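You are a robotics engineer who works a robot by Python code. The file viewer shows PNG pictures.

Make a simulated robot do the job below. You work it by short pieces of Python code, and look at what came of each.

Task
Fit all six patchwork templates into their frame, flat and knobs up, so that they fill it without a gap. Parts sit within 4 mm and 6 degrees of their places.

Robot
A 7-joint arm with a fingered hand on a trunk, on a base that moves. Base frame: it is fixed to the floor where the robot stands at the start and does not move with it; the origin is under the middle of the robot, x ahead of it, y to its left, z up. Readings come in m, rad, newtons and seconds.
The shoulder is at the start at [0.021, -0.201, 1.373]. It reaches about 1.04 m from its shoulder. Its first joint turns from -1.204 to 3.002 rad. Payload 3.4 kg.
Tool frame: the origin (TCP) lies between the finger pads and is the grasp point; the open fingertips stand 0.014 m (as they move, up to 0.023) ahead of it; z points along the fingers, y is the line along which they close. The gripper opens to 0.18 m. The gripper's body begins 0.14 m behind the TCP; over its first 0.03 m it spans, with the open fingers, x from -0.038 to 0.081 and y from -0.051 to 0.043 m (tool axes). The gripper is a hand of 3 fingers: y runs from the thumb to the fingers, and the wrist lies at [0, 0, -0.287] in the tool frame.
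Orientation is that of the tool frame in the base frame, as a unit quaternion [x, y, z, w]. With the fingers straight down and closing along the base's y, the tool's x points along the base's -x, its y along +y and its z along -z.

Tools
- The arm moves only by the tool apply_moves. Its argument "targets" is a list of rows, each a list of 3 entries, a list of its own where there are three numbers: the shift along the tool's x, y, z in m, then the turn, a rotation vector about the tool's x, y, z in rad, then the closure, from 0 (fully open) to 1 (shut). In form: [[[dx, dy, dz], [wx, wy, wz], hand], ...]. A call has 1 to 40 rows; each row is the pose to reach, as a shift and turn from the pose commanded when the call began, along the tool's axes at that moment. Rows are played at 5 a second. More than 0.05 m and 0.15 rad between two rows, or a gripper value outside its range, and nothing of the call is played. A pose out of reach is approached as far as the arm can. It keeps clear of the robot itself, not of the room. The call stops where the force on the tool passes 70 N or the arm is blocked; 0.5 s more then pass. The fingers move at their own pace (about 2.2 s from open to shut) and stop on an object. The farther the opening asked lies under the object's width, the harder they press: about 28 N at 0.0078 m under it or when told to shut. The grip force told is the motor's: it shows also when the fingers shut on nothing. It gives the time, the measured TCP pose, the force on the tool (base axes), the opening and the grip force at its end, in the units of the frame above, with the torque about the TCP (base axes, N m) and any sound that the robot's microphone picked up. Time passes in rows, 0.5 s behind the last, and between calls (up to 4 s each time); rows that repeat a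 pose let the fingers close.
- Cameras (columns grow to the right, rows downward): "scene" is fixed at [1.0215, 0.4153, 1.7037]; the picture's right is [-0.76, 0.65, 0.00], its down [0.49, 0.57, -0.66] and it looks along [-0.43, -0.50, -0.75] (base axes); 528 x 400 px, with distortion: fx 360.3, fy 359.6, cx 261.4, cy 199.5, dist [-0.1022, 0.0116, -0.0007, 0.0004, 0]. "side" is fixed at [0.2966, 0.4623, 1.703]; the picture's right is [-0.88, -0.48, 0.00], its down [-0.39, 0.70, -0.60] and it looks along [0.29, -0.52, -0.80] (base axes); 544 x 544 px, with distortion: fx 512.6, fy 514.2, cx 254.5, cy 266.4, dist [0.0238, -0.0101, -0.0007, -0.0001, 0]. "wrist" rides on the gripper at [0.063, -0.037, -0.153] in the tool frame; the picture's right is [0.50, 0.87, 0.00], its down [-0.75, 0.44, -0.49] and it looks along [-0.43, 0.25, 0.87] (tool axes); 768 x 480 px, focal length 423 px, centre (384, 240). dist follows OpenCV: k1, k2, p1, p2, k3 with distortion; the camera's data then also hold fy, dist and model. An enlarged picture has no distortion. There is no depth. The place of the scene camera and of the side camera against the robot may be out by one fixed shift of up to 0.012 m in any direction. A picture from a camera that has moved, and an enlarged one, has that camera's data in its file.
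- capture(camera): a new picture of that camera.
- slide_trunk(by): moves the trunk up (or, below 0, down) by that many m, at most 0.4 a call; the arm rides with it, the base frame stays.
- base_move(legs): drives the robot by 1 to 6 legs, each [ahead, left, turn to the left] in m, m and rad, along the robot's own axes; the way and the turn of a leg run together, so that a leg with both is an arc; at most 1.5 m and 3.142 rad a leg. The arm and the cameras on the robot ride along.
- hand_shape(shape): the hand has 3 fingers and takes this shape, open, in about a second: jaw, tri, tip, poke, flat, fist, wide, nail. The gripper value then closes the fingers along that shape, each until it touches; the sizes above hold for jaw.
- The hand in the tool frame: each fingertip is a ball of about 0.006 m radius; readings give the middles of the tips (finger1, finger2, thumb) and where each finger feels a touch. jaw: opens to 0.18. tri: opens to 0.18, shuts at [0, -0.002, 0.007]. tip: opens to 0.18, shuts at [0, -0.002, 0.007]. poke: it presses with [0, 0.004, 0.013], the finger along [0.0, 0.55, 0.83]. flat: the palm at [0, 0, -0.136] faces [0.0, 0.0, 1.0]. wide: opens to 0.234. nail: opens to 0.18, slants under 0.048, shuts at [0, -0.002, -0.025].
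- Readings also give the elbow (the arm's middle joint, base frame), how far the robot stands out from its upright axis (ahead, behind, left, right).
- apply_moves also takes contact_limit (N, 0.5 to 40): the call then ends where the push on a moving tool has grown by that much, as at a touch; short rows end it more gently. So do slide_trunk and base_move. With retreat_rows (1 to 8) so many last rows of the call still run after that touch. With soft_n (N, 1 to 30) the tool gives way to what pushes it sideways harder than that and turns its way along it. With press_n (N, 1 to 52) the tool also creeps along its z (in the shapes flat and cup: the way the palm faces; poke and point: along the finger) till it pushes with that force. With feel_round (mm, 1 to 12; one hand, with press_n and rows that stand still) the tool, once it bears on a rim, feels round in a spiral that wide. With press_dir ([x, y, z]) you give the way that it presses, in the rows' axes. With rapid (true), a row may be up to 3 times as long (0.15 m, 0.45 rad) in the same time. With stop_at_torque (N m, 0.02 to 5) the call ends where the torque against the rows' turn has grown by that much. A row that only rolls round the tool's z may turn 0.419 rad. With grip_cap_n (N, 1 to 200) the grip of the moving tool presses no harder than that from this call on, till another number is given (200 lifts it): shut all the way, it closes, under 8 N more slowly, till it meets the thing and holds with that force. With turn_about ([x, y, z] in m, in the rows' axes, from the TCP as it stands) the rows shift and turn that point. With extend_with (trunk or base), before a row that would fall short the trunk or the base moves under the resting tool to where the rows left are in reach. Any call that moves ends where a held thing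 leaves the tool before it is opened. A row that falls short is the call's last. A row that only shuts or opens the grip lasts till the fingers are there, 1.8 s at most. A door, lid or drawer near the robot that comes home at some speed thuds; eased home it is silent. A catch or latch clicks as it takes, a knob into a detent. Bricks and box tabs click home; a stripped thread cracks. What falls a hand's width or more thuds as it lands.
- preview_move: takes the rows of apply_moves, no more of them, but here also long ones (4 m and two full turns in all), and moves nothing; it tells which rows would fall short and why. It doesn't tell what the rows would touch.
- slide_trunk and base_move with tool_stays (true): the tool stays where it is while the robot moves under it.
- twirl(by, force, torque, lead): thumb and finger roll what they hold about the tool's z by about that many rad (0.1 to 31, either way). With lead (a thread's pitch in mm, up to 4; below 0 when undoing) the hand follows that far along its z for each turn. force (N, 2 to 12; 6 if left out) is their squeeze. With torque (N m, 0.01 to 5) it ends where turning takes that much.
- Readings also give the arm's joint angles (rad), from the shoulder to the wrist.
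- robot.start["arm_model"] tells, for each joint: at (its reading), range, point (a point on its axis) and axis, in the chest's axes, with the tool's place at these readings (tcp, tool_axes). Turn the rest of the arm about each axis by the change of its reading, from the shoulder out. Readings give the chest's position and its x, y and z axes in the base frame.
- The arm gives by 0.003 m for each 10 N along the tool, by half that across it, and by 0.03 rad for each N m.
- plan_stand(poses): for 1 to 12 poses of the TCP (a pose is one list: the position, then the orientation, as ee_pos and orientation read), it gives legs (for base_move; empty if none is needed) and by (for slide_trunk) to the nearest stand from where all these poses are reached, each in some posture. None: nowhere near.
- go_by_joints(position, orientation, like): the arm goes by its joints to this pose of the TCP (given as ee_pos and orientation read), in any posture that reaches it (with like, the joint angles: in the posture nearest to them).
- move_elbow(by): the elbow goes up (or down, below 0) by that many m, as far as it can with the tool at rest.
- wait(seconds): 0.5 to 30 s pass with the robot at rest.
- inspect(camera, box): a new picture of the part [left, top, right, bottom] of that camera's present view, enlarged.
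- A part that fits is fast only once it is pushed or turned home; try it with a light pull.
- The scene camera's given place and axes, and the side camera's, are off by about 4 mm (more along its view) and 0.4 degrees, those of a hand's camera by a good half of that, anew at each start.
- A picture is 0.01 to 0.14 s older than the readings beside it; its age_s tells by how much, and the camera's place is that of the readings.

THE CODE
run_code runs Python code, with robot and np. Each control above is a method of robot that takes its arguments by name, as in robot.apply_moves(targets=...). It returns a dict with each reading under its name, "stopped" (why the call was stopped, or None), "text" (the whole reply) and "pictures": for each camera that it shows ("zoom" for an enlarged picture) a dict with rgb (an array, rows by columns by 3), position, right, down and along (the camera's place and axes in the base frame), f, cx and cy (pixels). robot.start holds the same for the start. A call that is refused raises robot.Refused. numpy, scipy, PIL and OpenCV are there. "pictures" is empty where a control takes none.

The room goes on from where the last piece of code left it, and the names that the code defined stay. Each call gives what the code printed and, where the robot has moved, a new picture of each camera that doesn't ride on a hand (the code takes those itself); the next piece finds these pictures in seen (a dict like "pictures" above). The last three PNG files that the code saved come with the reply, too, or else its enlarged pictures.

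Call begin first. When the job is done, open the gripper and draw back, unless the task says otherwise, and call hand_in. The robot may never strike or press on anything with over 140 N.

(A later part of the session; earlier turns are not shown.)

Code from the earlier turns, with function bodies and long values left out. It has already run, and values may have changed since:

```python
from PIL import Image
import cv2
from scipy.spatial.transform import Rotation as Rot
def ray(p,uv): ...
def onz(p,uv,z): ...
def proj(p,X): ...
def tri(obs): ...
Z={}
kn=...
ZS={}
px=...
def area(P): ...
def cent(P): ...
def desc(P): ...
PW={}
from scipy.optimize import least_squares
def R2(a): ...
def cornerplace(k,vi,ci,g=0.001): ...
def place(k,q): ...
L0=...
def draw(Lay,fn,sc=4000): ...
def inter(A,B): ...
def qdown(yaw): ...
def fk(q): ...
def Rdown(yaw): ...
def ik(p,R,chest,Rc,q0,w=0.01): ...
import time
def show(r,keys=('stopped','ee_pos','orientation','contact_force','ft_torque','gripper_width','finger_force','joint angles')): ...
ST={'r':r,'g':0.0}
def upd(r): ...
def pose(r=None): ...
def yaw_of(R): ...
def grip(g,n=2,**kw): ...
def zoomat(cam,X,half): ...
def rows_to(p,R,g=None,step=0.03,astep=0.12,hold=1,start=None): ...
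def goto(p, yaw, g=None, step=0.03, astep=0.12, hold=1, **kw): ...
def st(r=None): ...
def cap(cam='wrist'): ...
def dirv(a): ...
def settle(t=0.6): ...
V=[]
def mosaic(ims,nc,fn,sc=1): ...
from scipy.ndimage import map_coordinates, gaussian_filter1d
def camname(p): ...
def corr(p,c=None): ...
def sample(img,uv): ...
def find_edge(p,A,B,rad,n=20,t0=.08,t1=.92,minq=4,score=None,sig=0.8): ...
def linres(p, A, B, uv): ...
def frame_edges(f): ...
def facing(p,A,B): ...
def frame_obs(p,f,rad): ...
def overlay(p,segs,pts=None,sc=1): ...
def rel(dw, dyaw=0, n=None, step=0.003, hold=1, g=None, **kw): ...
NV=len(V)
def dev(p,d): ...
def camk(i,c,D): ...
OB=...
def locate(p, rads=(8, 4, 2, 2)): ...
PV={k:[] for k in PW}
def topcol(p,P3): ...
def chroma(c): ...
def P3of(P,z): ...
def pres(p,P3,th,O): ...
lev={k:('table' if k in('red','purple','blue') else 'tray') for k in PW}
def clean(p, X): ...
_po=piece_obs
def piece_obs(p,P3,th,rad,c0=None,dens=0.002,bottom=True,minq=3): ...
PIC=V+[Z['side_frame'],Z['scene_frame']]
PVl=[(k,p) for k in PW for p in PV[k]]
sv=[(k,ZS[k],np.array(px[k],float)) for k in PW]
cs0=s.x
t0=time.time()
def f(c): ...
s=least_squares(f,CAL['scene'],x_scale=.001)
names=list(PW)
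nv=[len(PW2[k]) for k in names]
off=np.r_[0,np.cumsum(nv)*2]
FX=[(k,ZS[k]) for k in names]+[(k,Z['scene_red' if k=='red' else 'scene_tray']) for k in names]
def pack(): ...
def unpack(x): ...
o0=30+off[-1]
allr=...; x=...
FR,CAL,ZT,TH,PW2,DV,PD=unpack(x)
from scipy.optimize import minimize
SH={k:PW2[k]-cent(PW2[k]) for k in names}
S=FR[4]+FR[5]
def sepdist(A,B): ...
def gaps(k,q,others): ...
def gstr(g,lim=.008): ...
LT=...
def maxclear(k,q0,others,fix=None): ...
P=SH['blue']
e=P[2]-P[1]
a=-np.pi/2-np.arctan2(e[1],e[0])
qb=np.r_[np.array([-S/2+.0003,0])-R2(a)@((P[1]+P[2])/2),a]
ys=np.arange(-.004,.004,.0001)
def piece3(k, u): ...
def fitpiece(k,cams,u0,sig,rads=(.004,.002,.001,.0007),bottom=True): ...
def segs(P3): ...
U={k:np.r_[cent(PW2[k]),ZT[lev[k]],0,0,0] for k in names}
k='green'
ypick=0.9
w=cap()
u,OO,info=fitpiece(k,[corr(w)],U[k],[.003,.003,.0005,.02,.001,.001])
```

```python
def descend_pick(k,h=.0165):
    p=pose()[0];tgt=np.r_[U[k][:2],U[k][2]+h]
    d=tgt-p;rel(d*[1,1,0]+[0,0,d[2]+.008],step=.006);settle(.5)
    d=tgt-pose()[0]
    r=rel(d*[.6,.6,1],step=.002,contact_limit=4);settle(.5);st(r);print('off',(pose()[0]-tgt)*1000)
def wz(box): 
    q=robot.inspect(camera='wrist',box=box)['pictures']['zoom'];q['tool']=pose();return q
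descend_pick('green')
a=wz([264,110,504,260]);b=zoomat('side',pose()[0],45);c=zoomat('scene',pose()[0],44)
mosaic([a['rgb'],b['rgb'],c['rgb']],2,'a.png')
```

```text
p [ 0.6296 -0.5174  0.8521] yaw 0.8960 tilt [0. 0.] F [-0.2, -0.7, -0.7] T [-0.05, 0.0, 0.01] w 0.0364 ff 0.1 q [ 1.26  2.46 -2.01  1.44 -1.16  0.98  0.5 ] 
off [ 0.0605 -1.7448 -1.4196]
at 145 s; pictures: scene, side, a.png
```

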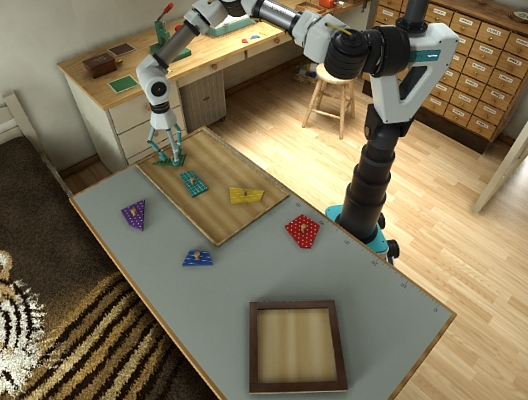

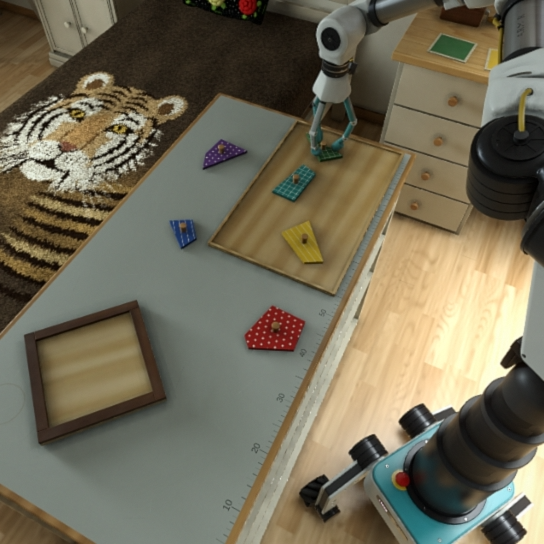

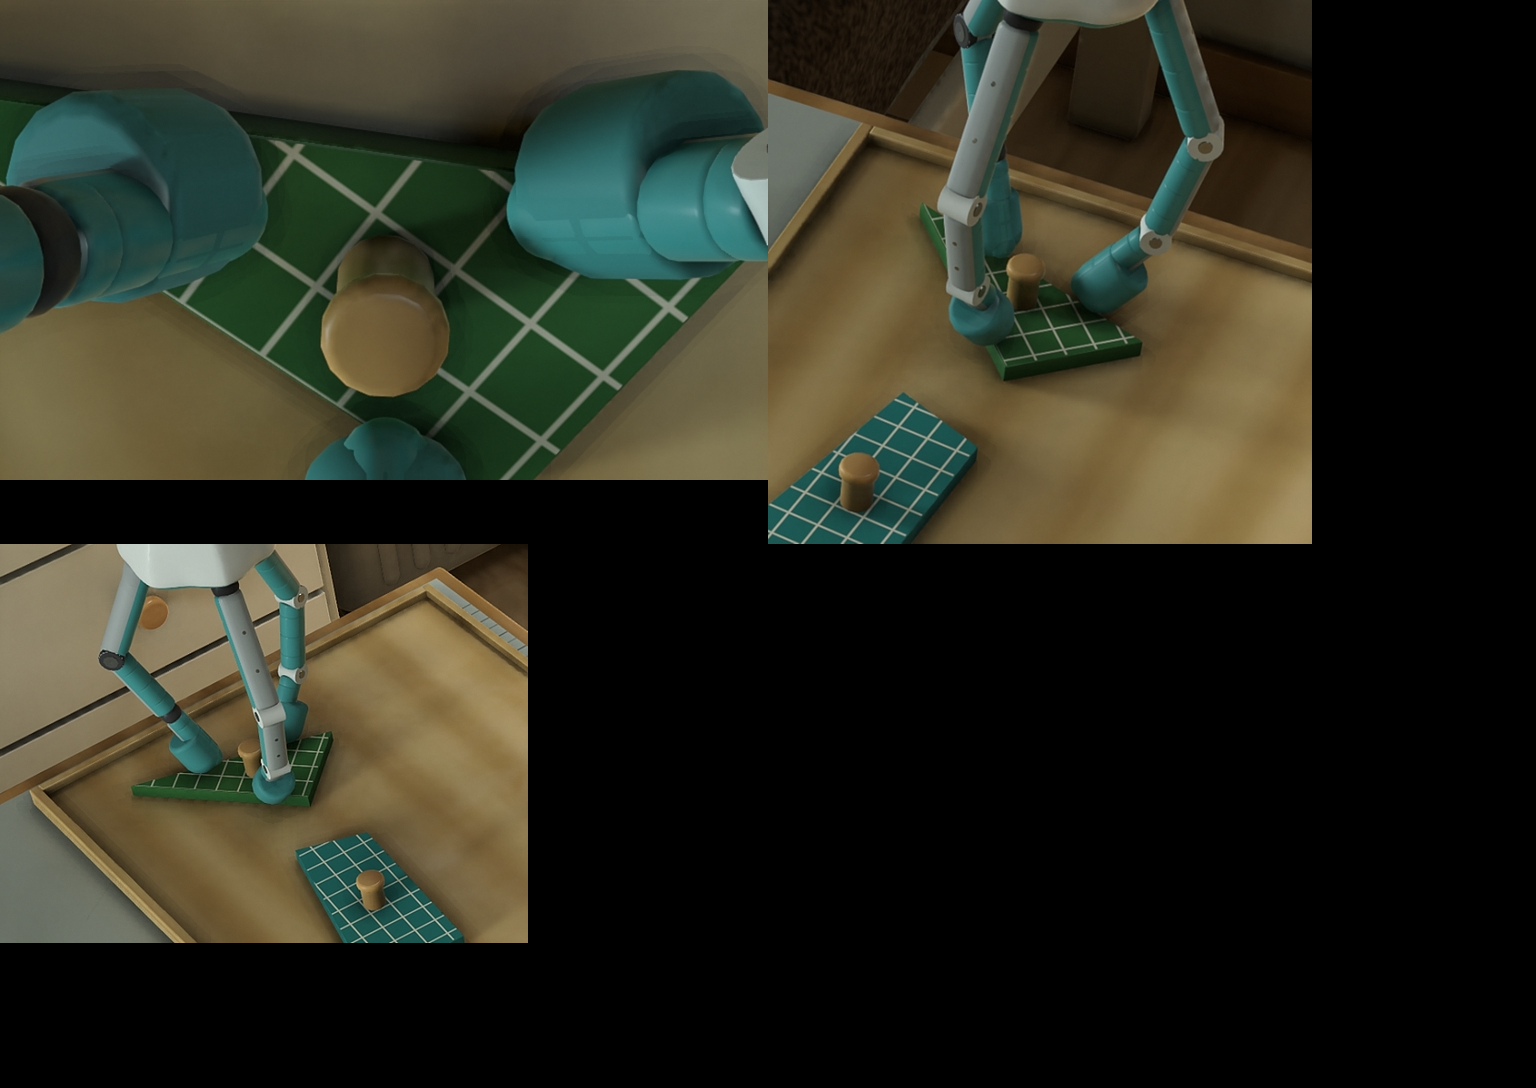

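```python
r=grip(0.88,1,grip_cap_n=12);r=grip(1.0,6,grip_cap_n=12);print(r['text'])
r=rel([0,0,.025],step=.005);settle();st()
a=cap();b=zoomat('side',pose()[0],45);c=zoomat('scene',pose()[0],44);d=wz([264,110,504,260])
mosaic([a['rgb'],b['rgb'],d['rgb'],c['rgb']],2,'a.png')
```

```text
time: 148.6
ee_pos: [0.6295, -0.5174, 0.852]
orientation: [-0.433, 0.901, 0.0, 0.0]
contact_force: [-0.7, 0.3, -0.5]
mean force: [-0.05, -0.02, 0.16]
ft_torque: [-0.02, 0.0, 0.0]
gripper_width: 0.0112
finger_force: 12.0
shape: tip
fingertips: [[0.008, 0.0053, 0.0068], [-0.0097, 0.0062, 0.0077], [0.0002, -0.0081, 0.0058]]
touch: [[0.0053, 0.004, 0.0075], [-0.0056, 0.0034, 0.007], [-0.0005, -0.0058, 0.0064]]
joint angles: [1.264, 2.463, -2.014, 1.443, -1.164, 0.977, 0.497]
elbow: [0.3173, -0.4945, 1.3352]
joints allow a turn about the tool's z of: [4.014, -3.491]
trunk travel left (down, up): [-0.358, 0.184]
robot x, y, heading: [0.0486, -0.0514, 1.032]
stands out: [0.289, 0.324, 0.255, 0.822]
chest position: [0.0561, -0.0449, 1.2513]
chest axes: [[0.5166, 0.8556, -0.0309], [-0.8559, 0.5171, 0.0065], [0.0216, 0.023, 0.9995]]
p [ 0.6299 -0.5169  0.8761] yaw 0.8960 tilt [0. 0.] F [0.6, -1.3, -0.7] T [-0.01, 0.0, -0.02] w 0.0112 ff 11.8 q [ 1.22  2.49 -1.96  1.46 -1.14  1.    0.49]
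at 151 s; pictures: scene, side, a.png
```

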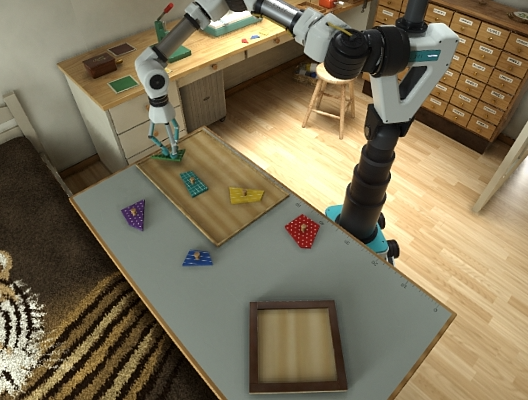

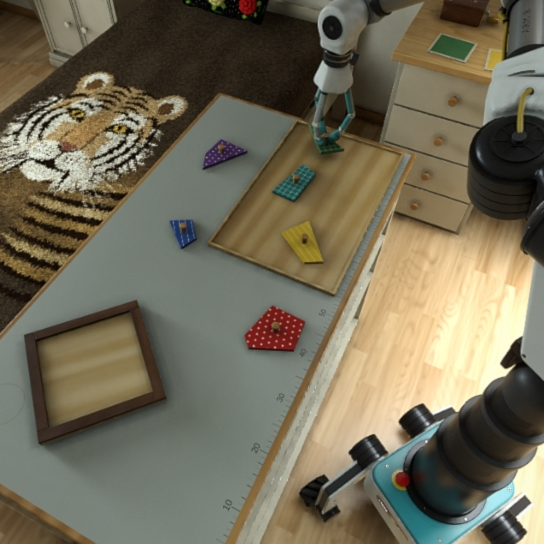

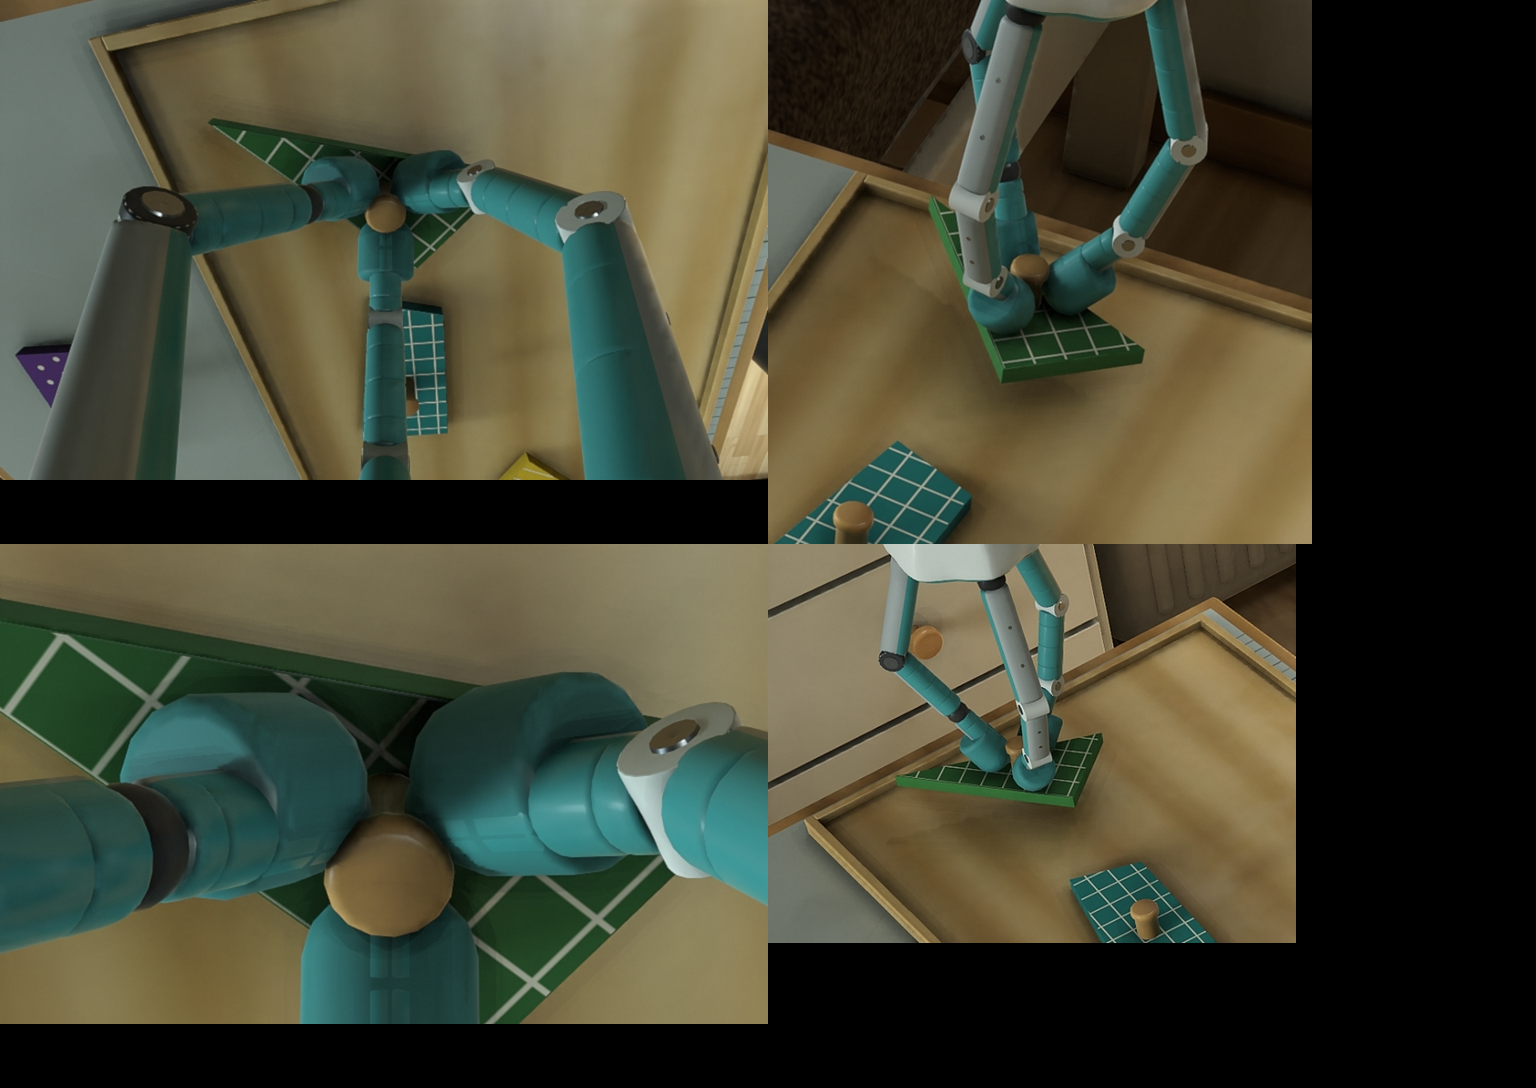

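```python
def inside(P,X,m=0):
    e=np.roll(P,-1,0)-P;n=np.c_[e[:,1],-e[:,0]];n/=np.linalg.norm(n,axis=1)[:,None]
    return (np.einsum('ij,kij->ki',n,X[:,None]-P[None])).max(1)<-m
def uR(u): return Rot.from_rotvec([u[4],u[5],0]).as_matrix()@Rot.from_euler('z',u[3]).as_matrix()
def topiece(q,u,d):
    R=uR(u);o=R.T@(q['position']-u[:3]);dd=d@R
    return o[:2]+dd[:,:2]*(-o[2]/dd[:,2])[:,None]
HUE={}
def whitepx(k,q,u,margin=.0012):
    ppm=q['f']/np.linalg.norm(q['position']-u[:3])/1000
    uv=proj(q,piece3(k,u));H,W=q['rgb'].shape[:2];pad=int(8*ppm)
    x0,y0=np.maximum(uv.min(0)-pad,0).astype(int);x1,y1=np.minimum(uv.max(0)+pad,[W,H]).astype(int)
    if x1-x0<5 or y1-y0<5: return np.zeros((0,3)),np.zeros(0)
    img=cv2.GaussianBlur(q['rgb'][y0:y1,x0:x1].astype(np.float32),(0,0),.5)
    ks=int((5.5 if k in('red','purple') else 3.2)*ppm)//2*2+1;se=cv2.getStructuringElement(cv2.MORPH_ELLIPSE,(max(ks,5),)*2)
    op=cv2.morphologyEx(img,cv2.MORPH_OPEN,se);mn=img.min(2);th=mn-cv2.morphologyEx(mn,cv2.MORPH_OPEN,se)
    rel_=th/(op.max(2)+10)
    m=(rel_>(.13 if k=='yellow' else .22))&(th>8)
    if k in HUE: m&=(np.linalg.norm(chroma(op)-HUE[k],axis=2)<.24)
    ys,xs=np.nonzero(m)
    if len(xs)==0: return np.zeros((0,3)),np.zeros(0)
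    d=ray(q,np.c_[xs+x0,ys+y0]);X=topiece(q,u,d)
    ok=inside(SH[k],X,margin)&(np.linalg.norm(X,axis=1)>.009)
    # drop what the knob hides
    R=uR(u);o=R.T@(q['position']-u[:3]);kt=-o[:2]/(o[2]-.02)*.02
    t=np.clip(X@kt/(kt@kt),0,1);ok&=np.linalg.norm(X-t[:,None]*kt,axis=1)>.011
    return d[ok],np.minimum(rel_[ys,xs][ok],1.0)/ppm**2
PAT={};ims=[]
for ki,k in enumerate(names):
    u=np.r_[cent(PW2[k]),ZT[lev[k]],0,0,0]
    cams=[corr(ZS[k])]+[dev(corr(p),PD[2*ki+j]) for j,p in enumerate(PV[k])]
    HUE[k]=np.mean([chroma(topcol(q,piece3(k,u))) for q in cams],0)
    Xs=[];ws=[]
    for q in cams:
        d,w=whitepx(k,q,u);Xs.append(topiece(q,u,d));ws.append(w)
    X=np.vstack(Xs);w=np.concatenate(ws);w/=w.sum()
    amp=lambda kk:(w*np.exp(2j*np.pi*(X@kk))).sum()
    cand=[]
    sub=np.random.RandomState(0).choice(len(X),600,p=w)
    G=np.array([(a,b) for a in np.arange(-110,111,3.) for b in np.arange(0,111,3.) if 40<np.hypot(a,b)<110])
    A=np.abs(np.exp(2j*np.pi*(X[sub]@G.T)).mean(0));ks=[]
    for i in np.argsort(-A):
        if all(abs(G[i]@kk)/np.linalg.norm(G[i])/np.linalg.norm(kk)<.9 for kk in ks):
            ks.append(minimize(lambda kk:-abs(amp(kk)),G[i],method='Nelder-Mead').x)
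        if len(ks)==(1 if k in('blue','yellow') else 2):break
    PAT[k]=[(kk,np.angle(amp(kk))/2/np.pi) for kk in ks]
    print(k,HUE[k],[(round(1000/np.linalg.norm(kk),2),round(np.degrees(np.arctan2(kk[1],kk[0])),1),round(abs(amp(kk)),2)) for kk in ks])
    im=np.zeros((500,500,3),np.uint8)
    for c,Xi in enumerate(Xs):
        ij=(Xi*[1,-1]*3200+250).astype(int).clip(0,499);im[ij[:,1],ij[:,0],c]=255
    cv2.polylines(im,[(SH[k]*[1,-1]*3200+250).astype(np.int32)],True,(255,255,0));ims.append(im)
mosaic(ims,3,'a.png')
```

```text
red [0.9017 0.1976 0.174 ] [(np.float64(13.37), np.float64(16.0), np.float64(0.87)), (np.float64(11.96), np.float64(79.4), np.float64(0.84))]
purple [0.5166 0.3401 0.7008] [(np.float64(13.4), np.float64(175.5), np.float64(0.87)), (np.float64(11.99), np.float64(112.0), np.float64(0.82))]
blue [0.245  0.4556 0.7749] [(np.float64(13.33), np.float64(41.8), np.float64(0.98))]
green [0.364  0.7502 0.3789] [(np.float64(13.28), np.float64(134.3), np.float64(0.52)), (np.float64(12.72), np.float64(44.1), np.float64(0.31))]
teal [0.2455 0.6602 0.6159] [(np.float64(13.51), np.float64(177.1), np.float64(0.41)), (np.float64(13.36), np.float64(87.3), np.float64(0.34))]
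yellow [0.7114 0.6233 0.1609] [(np.float64(13.34), np.float64(57.4), np.float64(0.98))]
at 151 s; pictures: a.png
```

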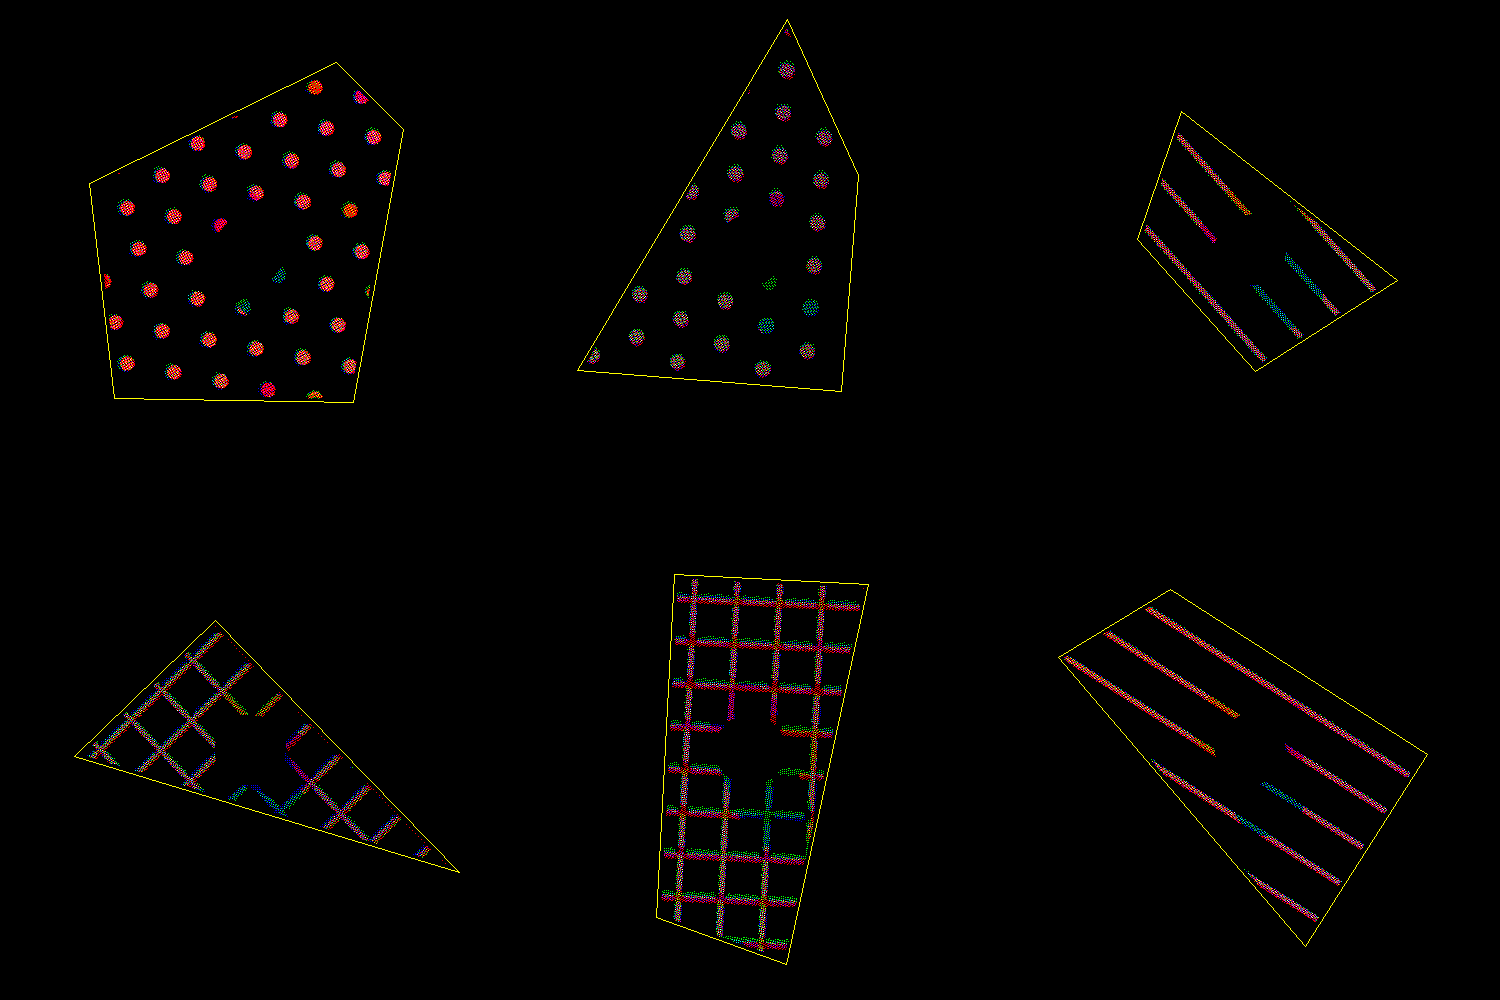

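```python
def patres(k,X):
    r=[]
    for kk,ph in PAT[k]:
        r.append(((X@kk-ph+.5)%1-.5)/np.linalg.norm(kk))
    return np.array(r).T
for k in('green','teal'):
    ki=names.index(k);u=np.r_[cent(PW2[k]),ZT[lev[k]],0,0,0]
    cams=[corr(ZS[k])]+[dev(corr(p),PD[2*ki+j]) for j,p in enumerate(PV[k]) if not(k=='teal' and j==0)]
    dw=[whitepx(k,q,u) for q in cams];X=np.vstack([topiece(q,u,d) for q,(d,w) in zip(cams,dw)]);w=np.concatenate([w for d,w in dw])
    a0=np.arctan2(*PAT[k][0][0][::-1])
    def setp(v): PAT[k]=[(dirv(v[0])/.01335,v[1]),(dirv(v[0]-np.pi/2)/.01335,v[2])]
    def f(v):
        setp(v);r=np.abs(patres(k,X)).min(1);return (w*np.minimum(r,.0015)**2).sum()/w.sum()*1e6
    s=minimize(f,[a0,PAT[k][0][1],PAT[k][1][1]],method='Nelder-Mead');setp(s.x);print(k,s.x,s.fun**.5)
def gn(blocks,u,u0,sig,n=4):
    # blocks: (fn -> residual mm, weights, cauchy scale)
    eps=np.array([1e-6]*len(u))
    for _ in range(n):
        H=np.diag(1/sig**2);g=(u-u0)/sig**2
        for fn,w0,c in blocks:
            r=fn(u)
            if len(r)==0: continue
            J=np.stack([(fn(u+np.eye(len(u))[i]*eps[i])-r)/eps[i] for i in range(len(u))],1)
            w=w0/(1+(r/c)**2);H=H+J.T@(J*w[:,None]);g=g+J.T@(w*r)
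        u=u-np.linalg.solve(H,g)
    return u,np.linalg.inv(H)
def fitpiece(k,cams,u0,sig,rads=(.003,.0015,.001,.0007),bottom=True,wc=None):
    u=np.array(u0,float);u0=u.copy();sig=np.array(sig,float);wc=wc or [1]*len(cams)
    for rm in rads:
        bl=[];OO=[];info=[]
        for q,wq in zip(cams,wc):
            ppm=q['f']/np.linalg.norm(q['position']-u[:3])
            P3=piece3(k,u);c0=topcol(q,P3)
            # colour of the plate: only pixels of the right hue
            rs=np.random.RandomState(0);cs=sample(q['fl'],proj(q,rs.dirichlet(np.ones(len(P3))*.5,600)@P3));ok=np.linalg.norm(chroma(cs)-HUE[k],axis=1)<.16
            if ok.sum()>20:c0=np.median(cs[ok],0)
            O=piece_obs(q,P3,TH,max(1.5,rm*ppm),c0=c0,bottom=bottom,dens=.0015);O2=[]
            for i,kind,uv,fa in O:   # keep points with the plate's hue on their inner side
                cc=proj(q,P3.mean(0))[0];a,b=proj(q,P3[[i,(i+1)%len(P3)]]);nr=np.array([a[1]-b[1],b[0]-a[0]]);nr/=np.linalg.norm(nr);nr*=np.sign(nr@(cc-a))
                ci=sample(q['fl'],uv+nr*max(2,.0008*ppm));ok=np.linalg.norm(ci/(np.linalg.norm(ci,axis=1,keepdims=True)+1e-6)-HUE[k]/np.linalg.norm(HUE[k]),axis=1)<(.2 if kind=='top' else .3)
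                if ok.sum()>2:O2.append((i,kind,uv[ok],fa))
            O=O2;OO.append(O)
            fe=lambda u,q=q,O=O,ppm=ppm:pres(q,piece3(k,u),TH,O)/ppm*1000
            bl.append((fe,wq/.35**2,max(.2,rm*400)))
            d,w=whitepx(k,q,u)
            if len(d)>5:
                X=topiece(q,u,d);r=patres(k,X)
                if k in('green','teal'):
                    j=np.abs(r).argmin(1);ok=np.abs(r).max(1)>.0015;d,w,j=d[ok],w[ok],j[ok]
                    fp=lambda u,q=q,d=d,j=j:patres(k,topiece(q,u,d))[np.arange(len(j)),j]*1000;c=max(1.,rm*700)
                else:
                    w=np.repeat(w,r.shape[1]);fp=lambda u,q=q,d=d:patres(k,topiece(q,u,d)).ravel()*1000;c=max(1.,rm*700) if r.shape[1]==1 else 4.
                bl.append((fp,wq*w*(3 if k not in('red','purple') else 1)/.35**2,c))
            info.append((fe,len(d)))
        u,C=gn(bl,u,u0,sig)
    info=[(len(fe(u)),round(float(np.median(np.abs(fe(u)))),2) if len(fe(u)) else None,n) for fe,n in info]
    return u,OO,info,np.sqrt(np.diag(C))
def to_frame(u): return np.r_[R2(-FR[2])@(u[:2]-FR[:2]),u[3]-FR[2]]
def to_world(q): return np.r_[R2(FR[2])@q[:2]+FR[:2],q[2]+FR[2]]
def wrap(a): return (a+np.pi)%(2*np.pi)-np.pi
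ZF=FR[8]+TH   # top of a seated piece
def inhand(k):
    # the held piece in the tool frame, from the wrist camera
    w=cap();p,R=pose();u0=np.r_[p[:2],p[2]-HOLD['h'],yaw_of(R)+HOLD['a'],0,0]
    u,OO,info,sd=fitpiece(k,[corr(w)],u0,[.001,.001,.002,.03,.02,.02]);return w,u,OO,info,sd
k='green';HOLD={'h':.852-U[k][2],'a':-0.896}
w,u,OO,info,sd=inhand(k);print(u-np.r_[pose()[0],0,0,0],info,sd)
HOLD['a']=u[3]-yaw_of(pose()[1])
rel([0,0,.05],step=.015)
tw=to_world(LT[k]+[.005,-.005,0]);yp=wrap(tw[2]-HOLD['a']-1)+1;print(tw,yp)
goto([0.70,-0.1,0.93],(yp+ST['yaw'])/2,hold=0);goto(np.r_[tw[:2],0.92],yp);st()
goto(np.r_[tw[:2],ZF+HOLD['h']+.013],yp,step=.01);settle();st()
def look(k,u0,sig=(.003,.003,.003,.03,.02,.02),fn='a.png',usew=False):
    a=corr(zoomat('side',u0[:3],45));b=corr(zoomat('scene',u0[:3],44));cams=[a,b]
    u,OO,info,sd=fitpiece(k,cams,u0,sig)
    if fn:
        w=cap()
        mosaic([overlay(q,segs(piece3(k,u)),np.vstack([o[2] for o in O]) if O else None,1.5) for q,O in zip(cams,OO)]+[overlay(corr(w),segs(piece3(k,u)))],2,fn)
    return u,info,sd
p,R=pose();u,info,sd=look(k,np.r_[p[:2],p[2]-HOLD['h'],yaw_of(R)+HOLD['a'],0,0])
print(u,info,sd);print('u-tcp',(u[:3]-p)*1000,'above seat',(u[2]-ZF)*1000,gstr(gaps(k,to_frame(u),{}),.02),'angle',wrap(to_frame(u)[2]-LT[k][2]))
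```

```text
green [2.3406 0.4598 0.4916] 0.5434618735533443
teal [ 3.0908 -0.5117  0.4637] 0.5075410091368953
[-0.0008  0.0004 -0.0154 -0.049  -0.0145 -0.0257] [(88, 0.16, 875)] [0.0001 0.0001 0.0002 0.0021 0.0045 0.0068]
[0.7579 0.3198 6.3902] 1.0520002146789054
p [0.7515 0.3191 0.9182] yaw 1.0500 tilt [0.0045 0.0003] F [-0.7, 0.3, -0.4] T [0.0, -0.01, -0.01] w 0.0108 ff 12.1 q [ 1.27  0.74 -0.9   0.85 -2.06  1.72  1.54] 
p [0.7609 0.3214 0.8695] yaw 1.0589 tilt [0.0017 0.001 ] F [-0.1, -0.3, -0.2] T [0.0, 0.02, -0.03] w 0.01 ff 12.2 q [ 1.23  0.71 -0.91  0.76 -2.07  1.63  1.48] 
[ 0.7603  0.3223  0.8527  0.0739 -0.0123 -0.0074] [(102, 0.05, 2338), (52, 0.18, 936)] [0.     0.     0.0001 0.0006 0.0025 0.0025]
u-tcp [ -0.6338   0.9038 -16.7899] above seat 12.403383229084298 W:4.22 N:0.61 angle -0.033116322139978394
at 163 s; pictures: scene, side, a.png
```

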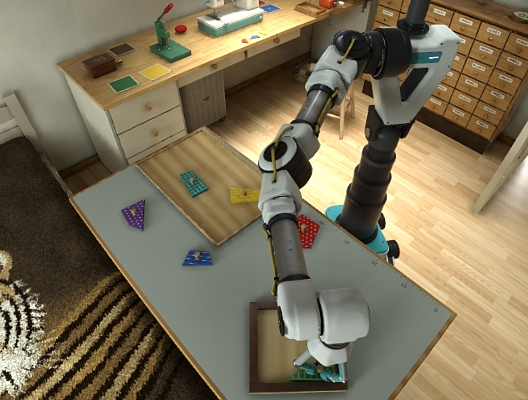

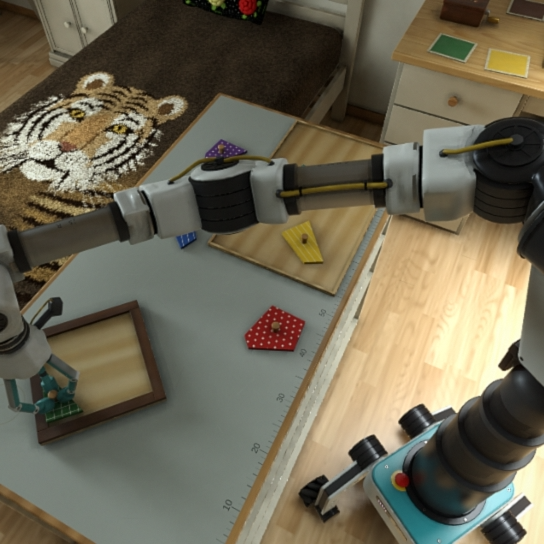

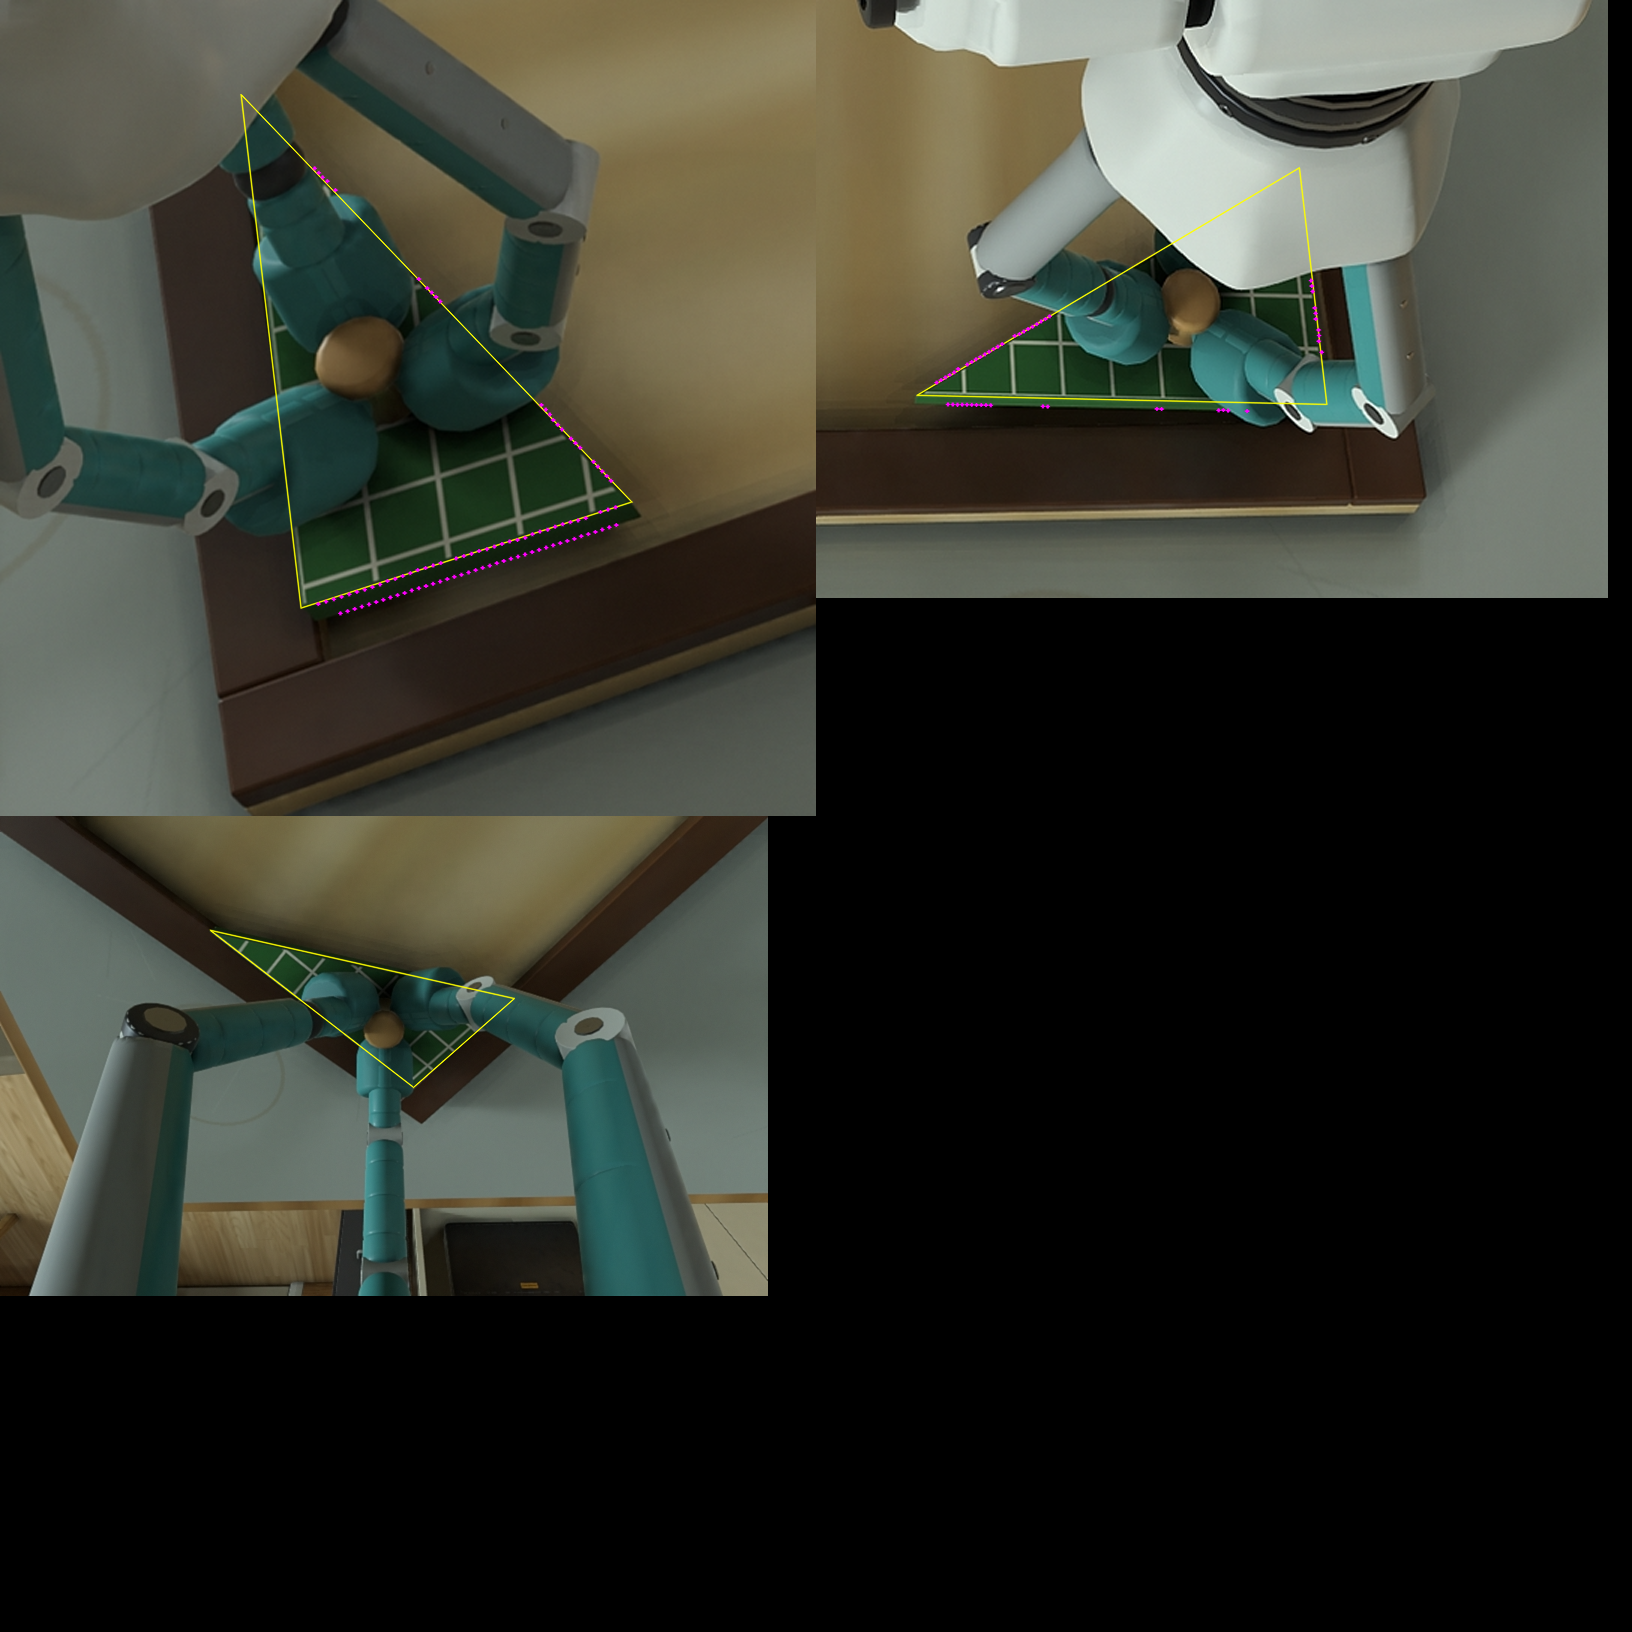

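```python
PL={}
def meas(k,fn=None):
    p,R=pose();u0=np.r_[p+HOLD.get('d',np.array([0,0,-HOLD['h']])),yaw_of(R)+HOLD['a'],HOLD.get('t',np.zeros(2))]
    u,info,sd=look(k,u0,fn=fn);HOLD['d']=u[:3]-p;HOLD['a']=u[3]-yaw_of(R);HOLD['t']=u[4:];HOLD['u']=u
    q=to_frame(u);e=q-LT[k]
    print(f'{k}: dz {(u[2]-ZF)*1000:.1f} tilt {u[4:].round(3)} err {(e[:2]*1000).round(1)} ang {wrap(e[2]):.3f} |',gstr(gaps(k,q,PL)),'|',info,'F',ST['r'].get('mean force'),'d',(HOLD['d']*1000).round(1))
    return u
def toward(k,q,dz=None,gain=1,**kw):
    u=HOLD['u'];t=to_world(q);d=np.r_[(t[:2]-u[:2])*gain,0 if dz is None else ZF+dz-u[2]];a=wrap(t[2]-u[3])
    r=rel(d,a if abs(a)>.003 else 0,**kw)
    if r['stopped']:print('stop:',r['stopped'][:60])
    return settle(.7)
u=meas(k)
toward(k,LT[k]+[.004,-.004,0],.010);u=meas(k)
```

```text
green: dz 12.4 tilt [-0.012 -0.007] err [ 5.2 -1.5] ang -0.033 | W:4.21 N:0.61 | [(103, 0.04, 2341), (52, 0.19, 935)] F [-0.13, 0.06, 0.18] d [ -0.6   0.9 -16.8]
green: dz 10.1 tilt [-0.009 -0.003] err [ 4.9 -3.8] ang 0.022 | W:4.74 N:2.60 | [(109, 0.08, 2388), (61, 0.15, 880)] F [-0.15, 0.2, -0.06] d [ -0.3   0.7 -15.3]
at 165 s; pictures: scene, side, 202_zoom.png, 205_zoom.png, 206_zoom.png
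```

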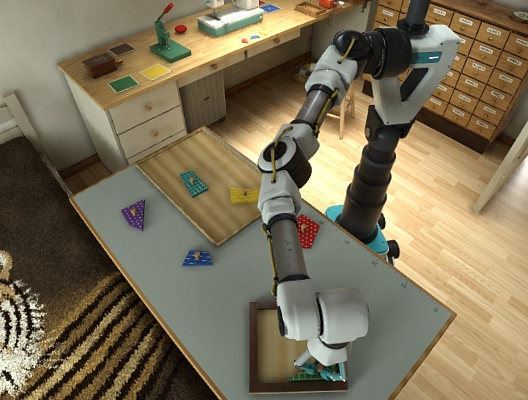

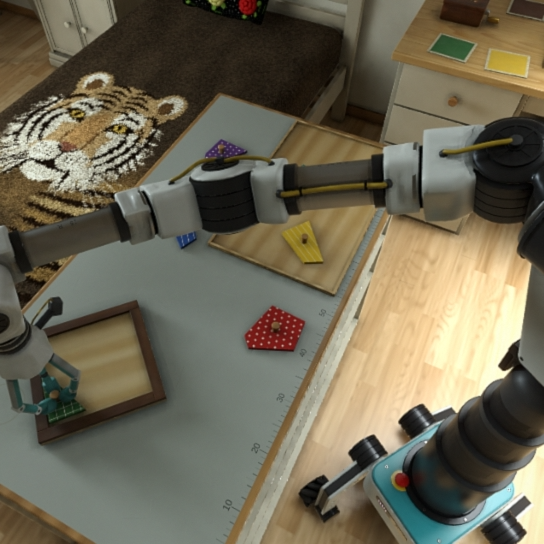

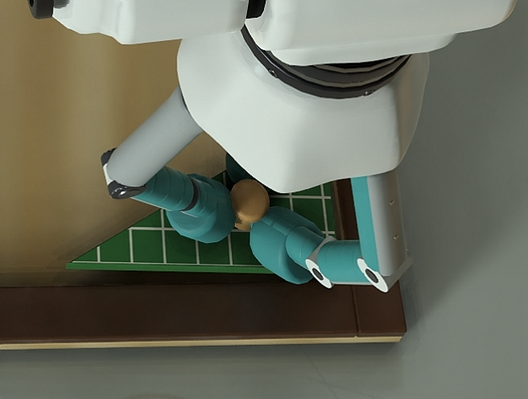

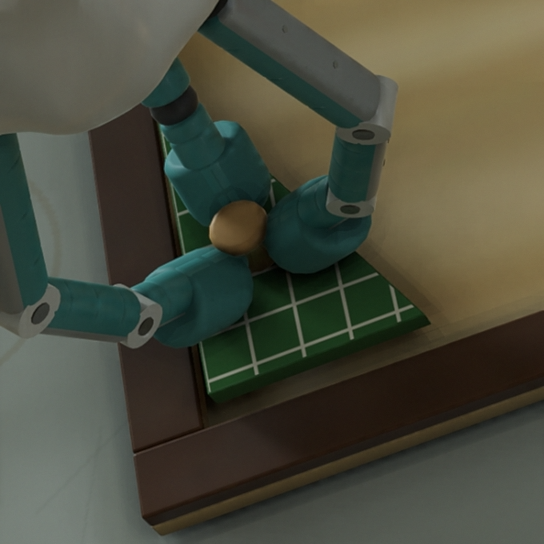

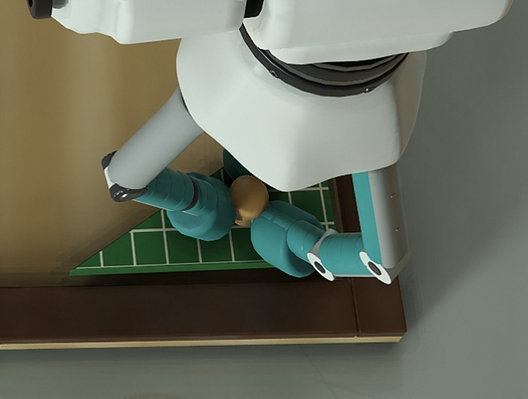

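```python
def blank(fn='a.png'): Image.fromarray(np.zeros((8,8,3),np.uint8)).save(fn)
toward(k,LT[k]+[.004,-.004,.008],.0015,step=.0015,contact_limit=3);u=meas(k)
if u[2]-ZF<.004:
    toward(k,LT[k],.001,step=.001,contact_limit=3);u=meas(k,'a.png')
```

```text
green: dz 2.9 tilt [-0.022 -0.018] err [ 3.5 -4.7] ang 0.004 | W:3.73 N:4.85 | [(126, 0.08, 2361), (69, 0.27, 872)] F [0.2, -0.06, -0.2] d [ -1.1   1.2 -15. ]
green: dz 0.7 tilt [-0.013 -0.013] err [-0.1 -0.5] ang 0.004 | W:0.13 N:0.65 | [(80, 0.12, 2355), (90, 0.17, 838)] F [0.08, -0.32, 0.01] d [ -1.7   1.7 -15.2]
at 171 s; pictures: scene, side, a.png
```

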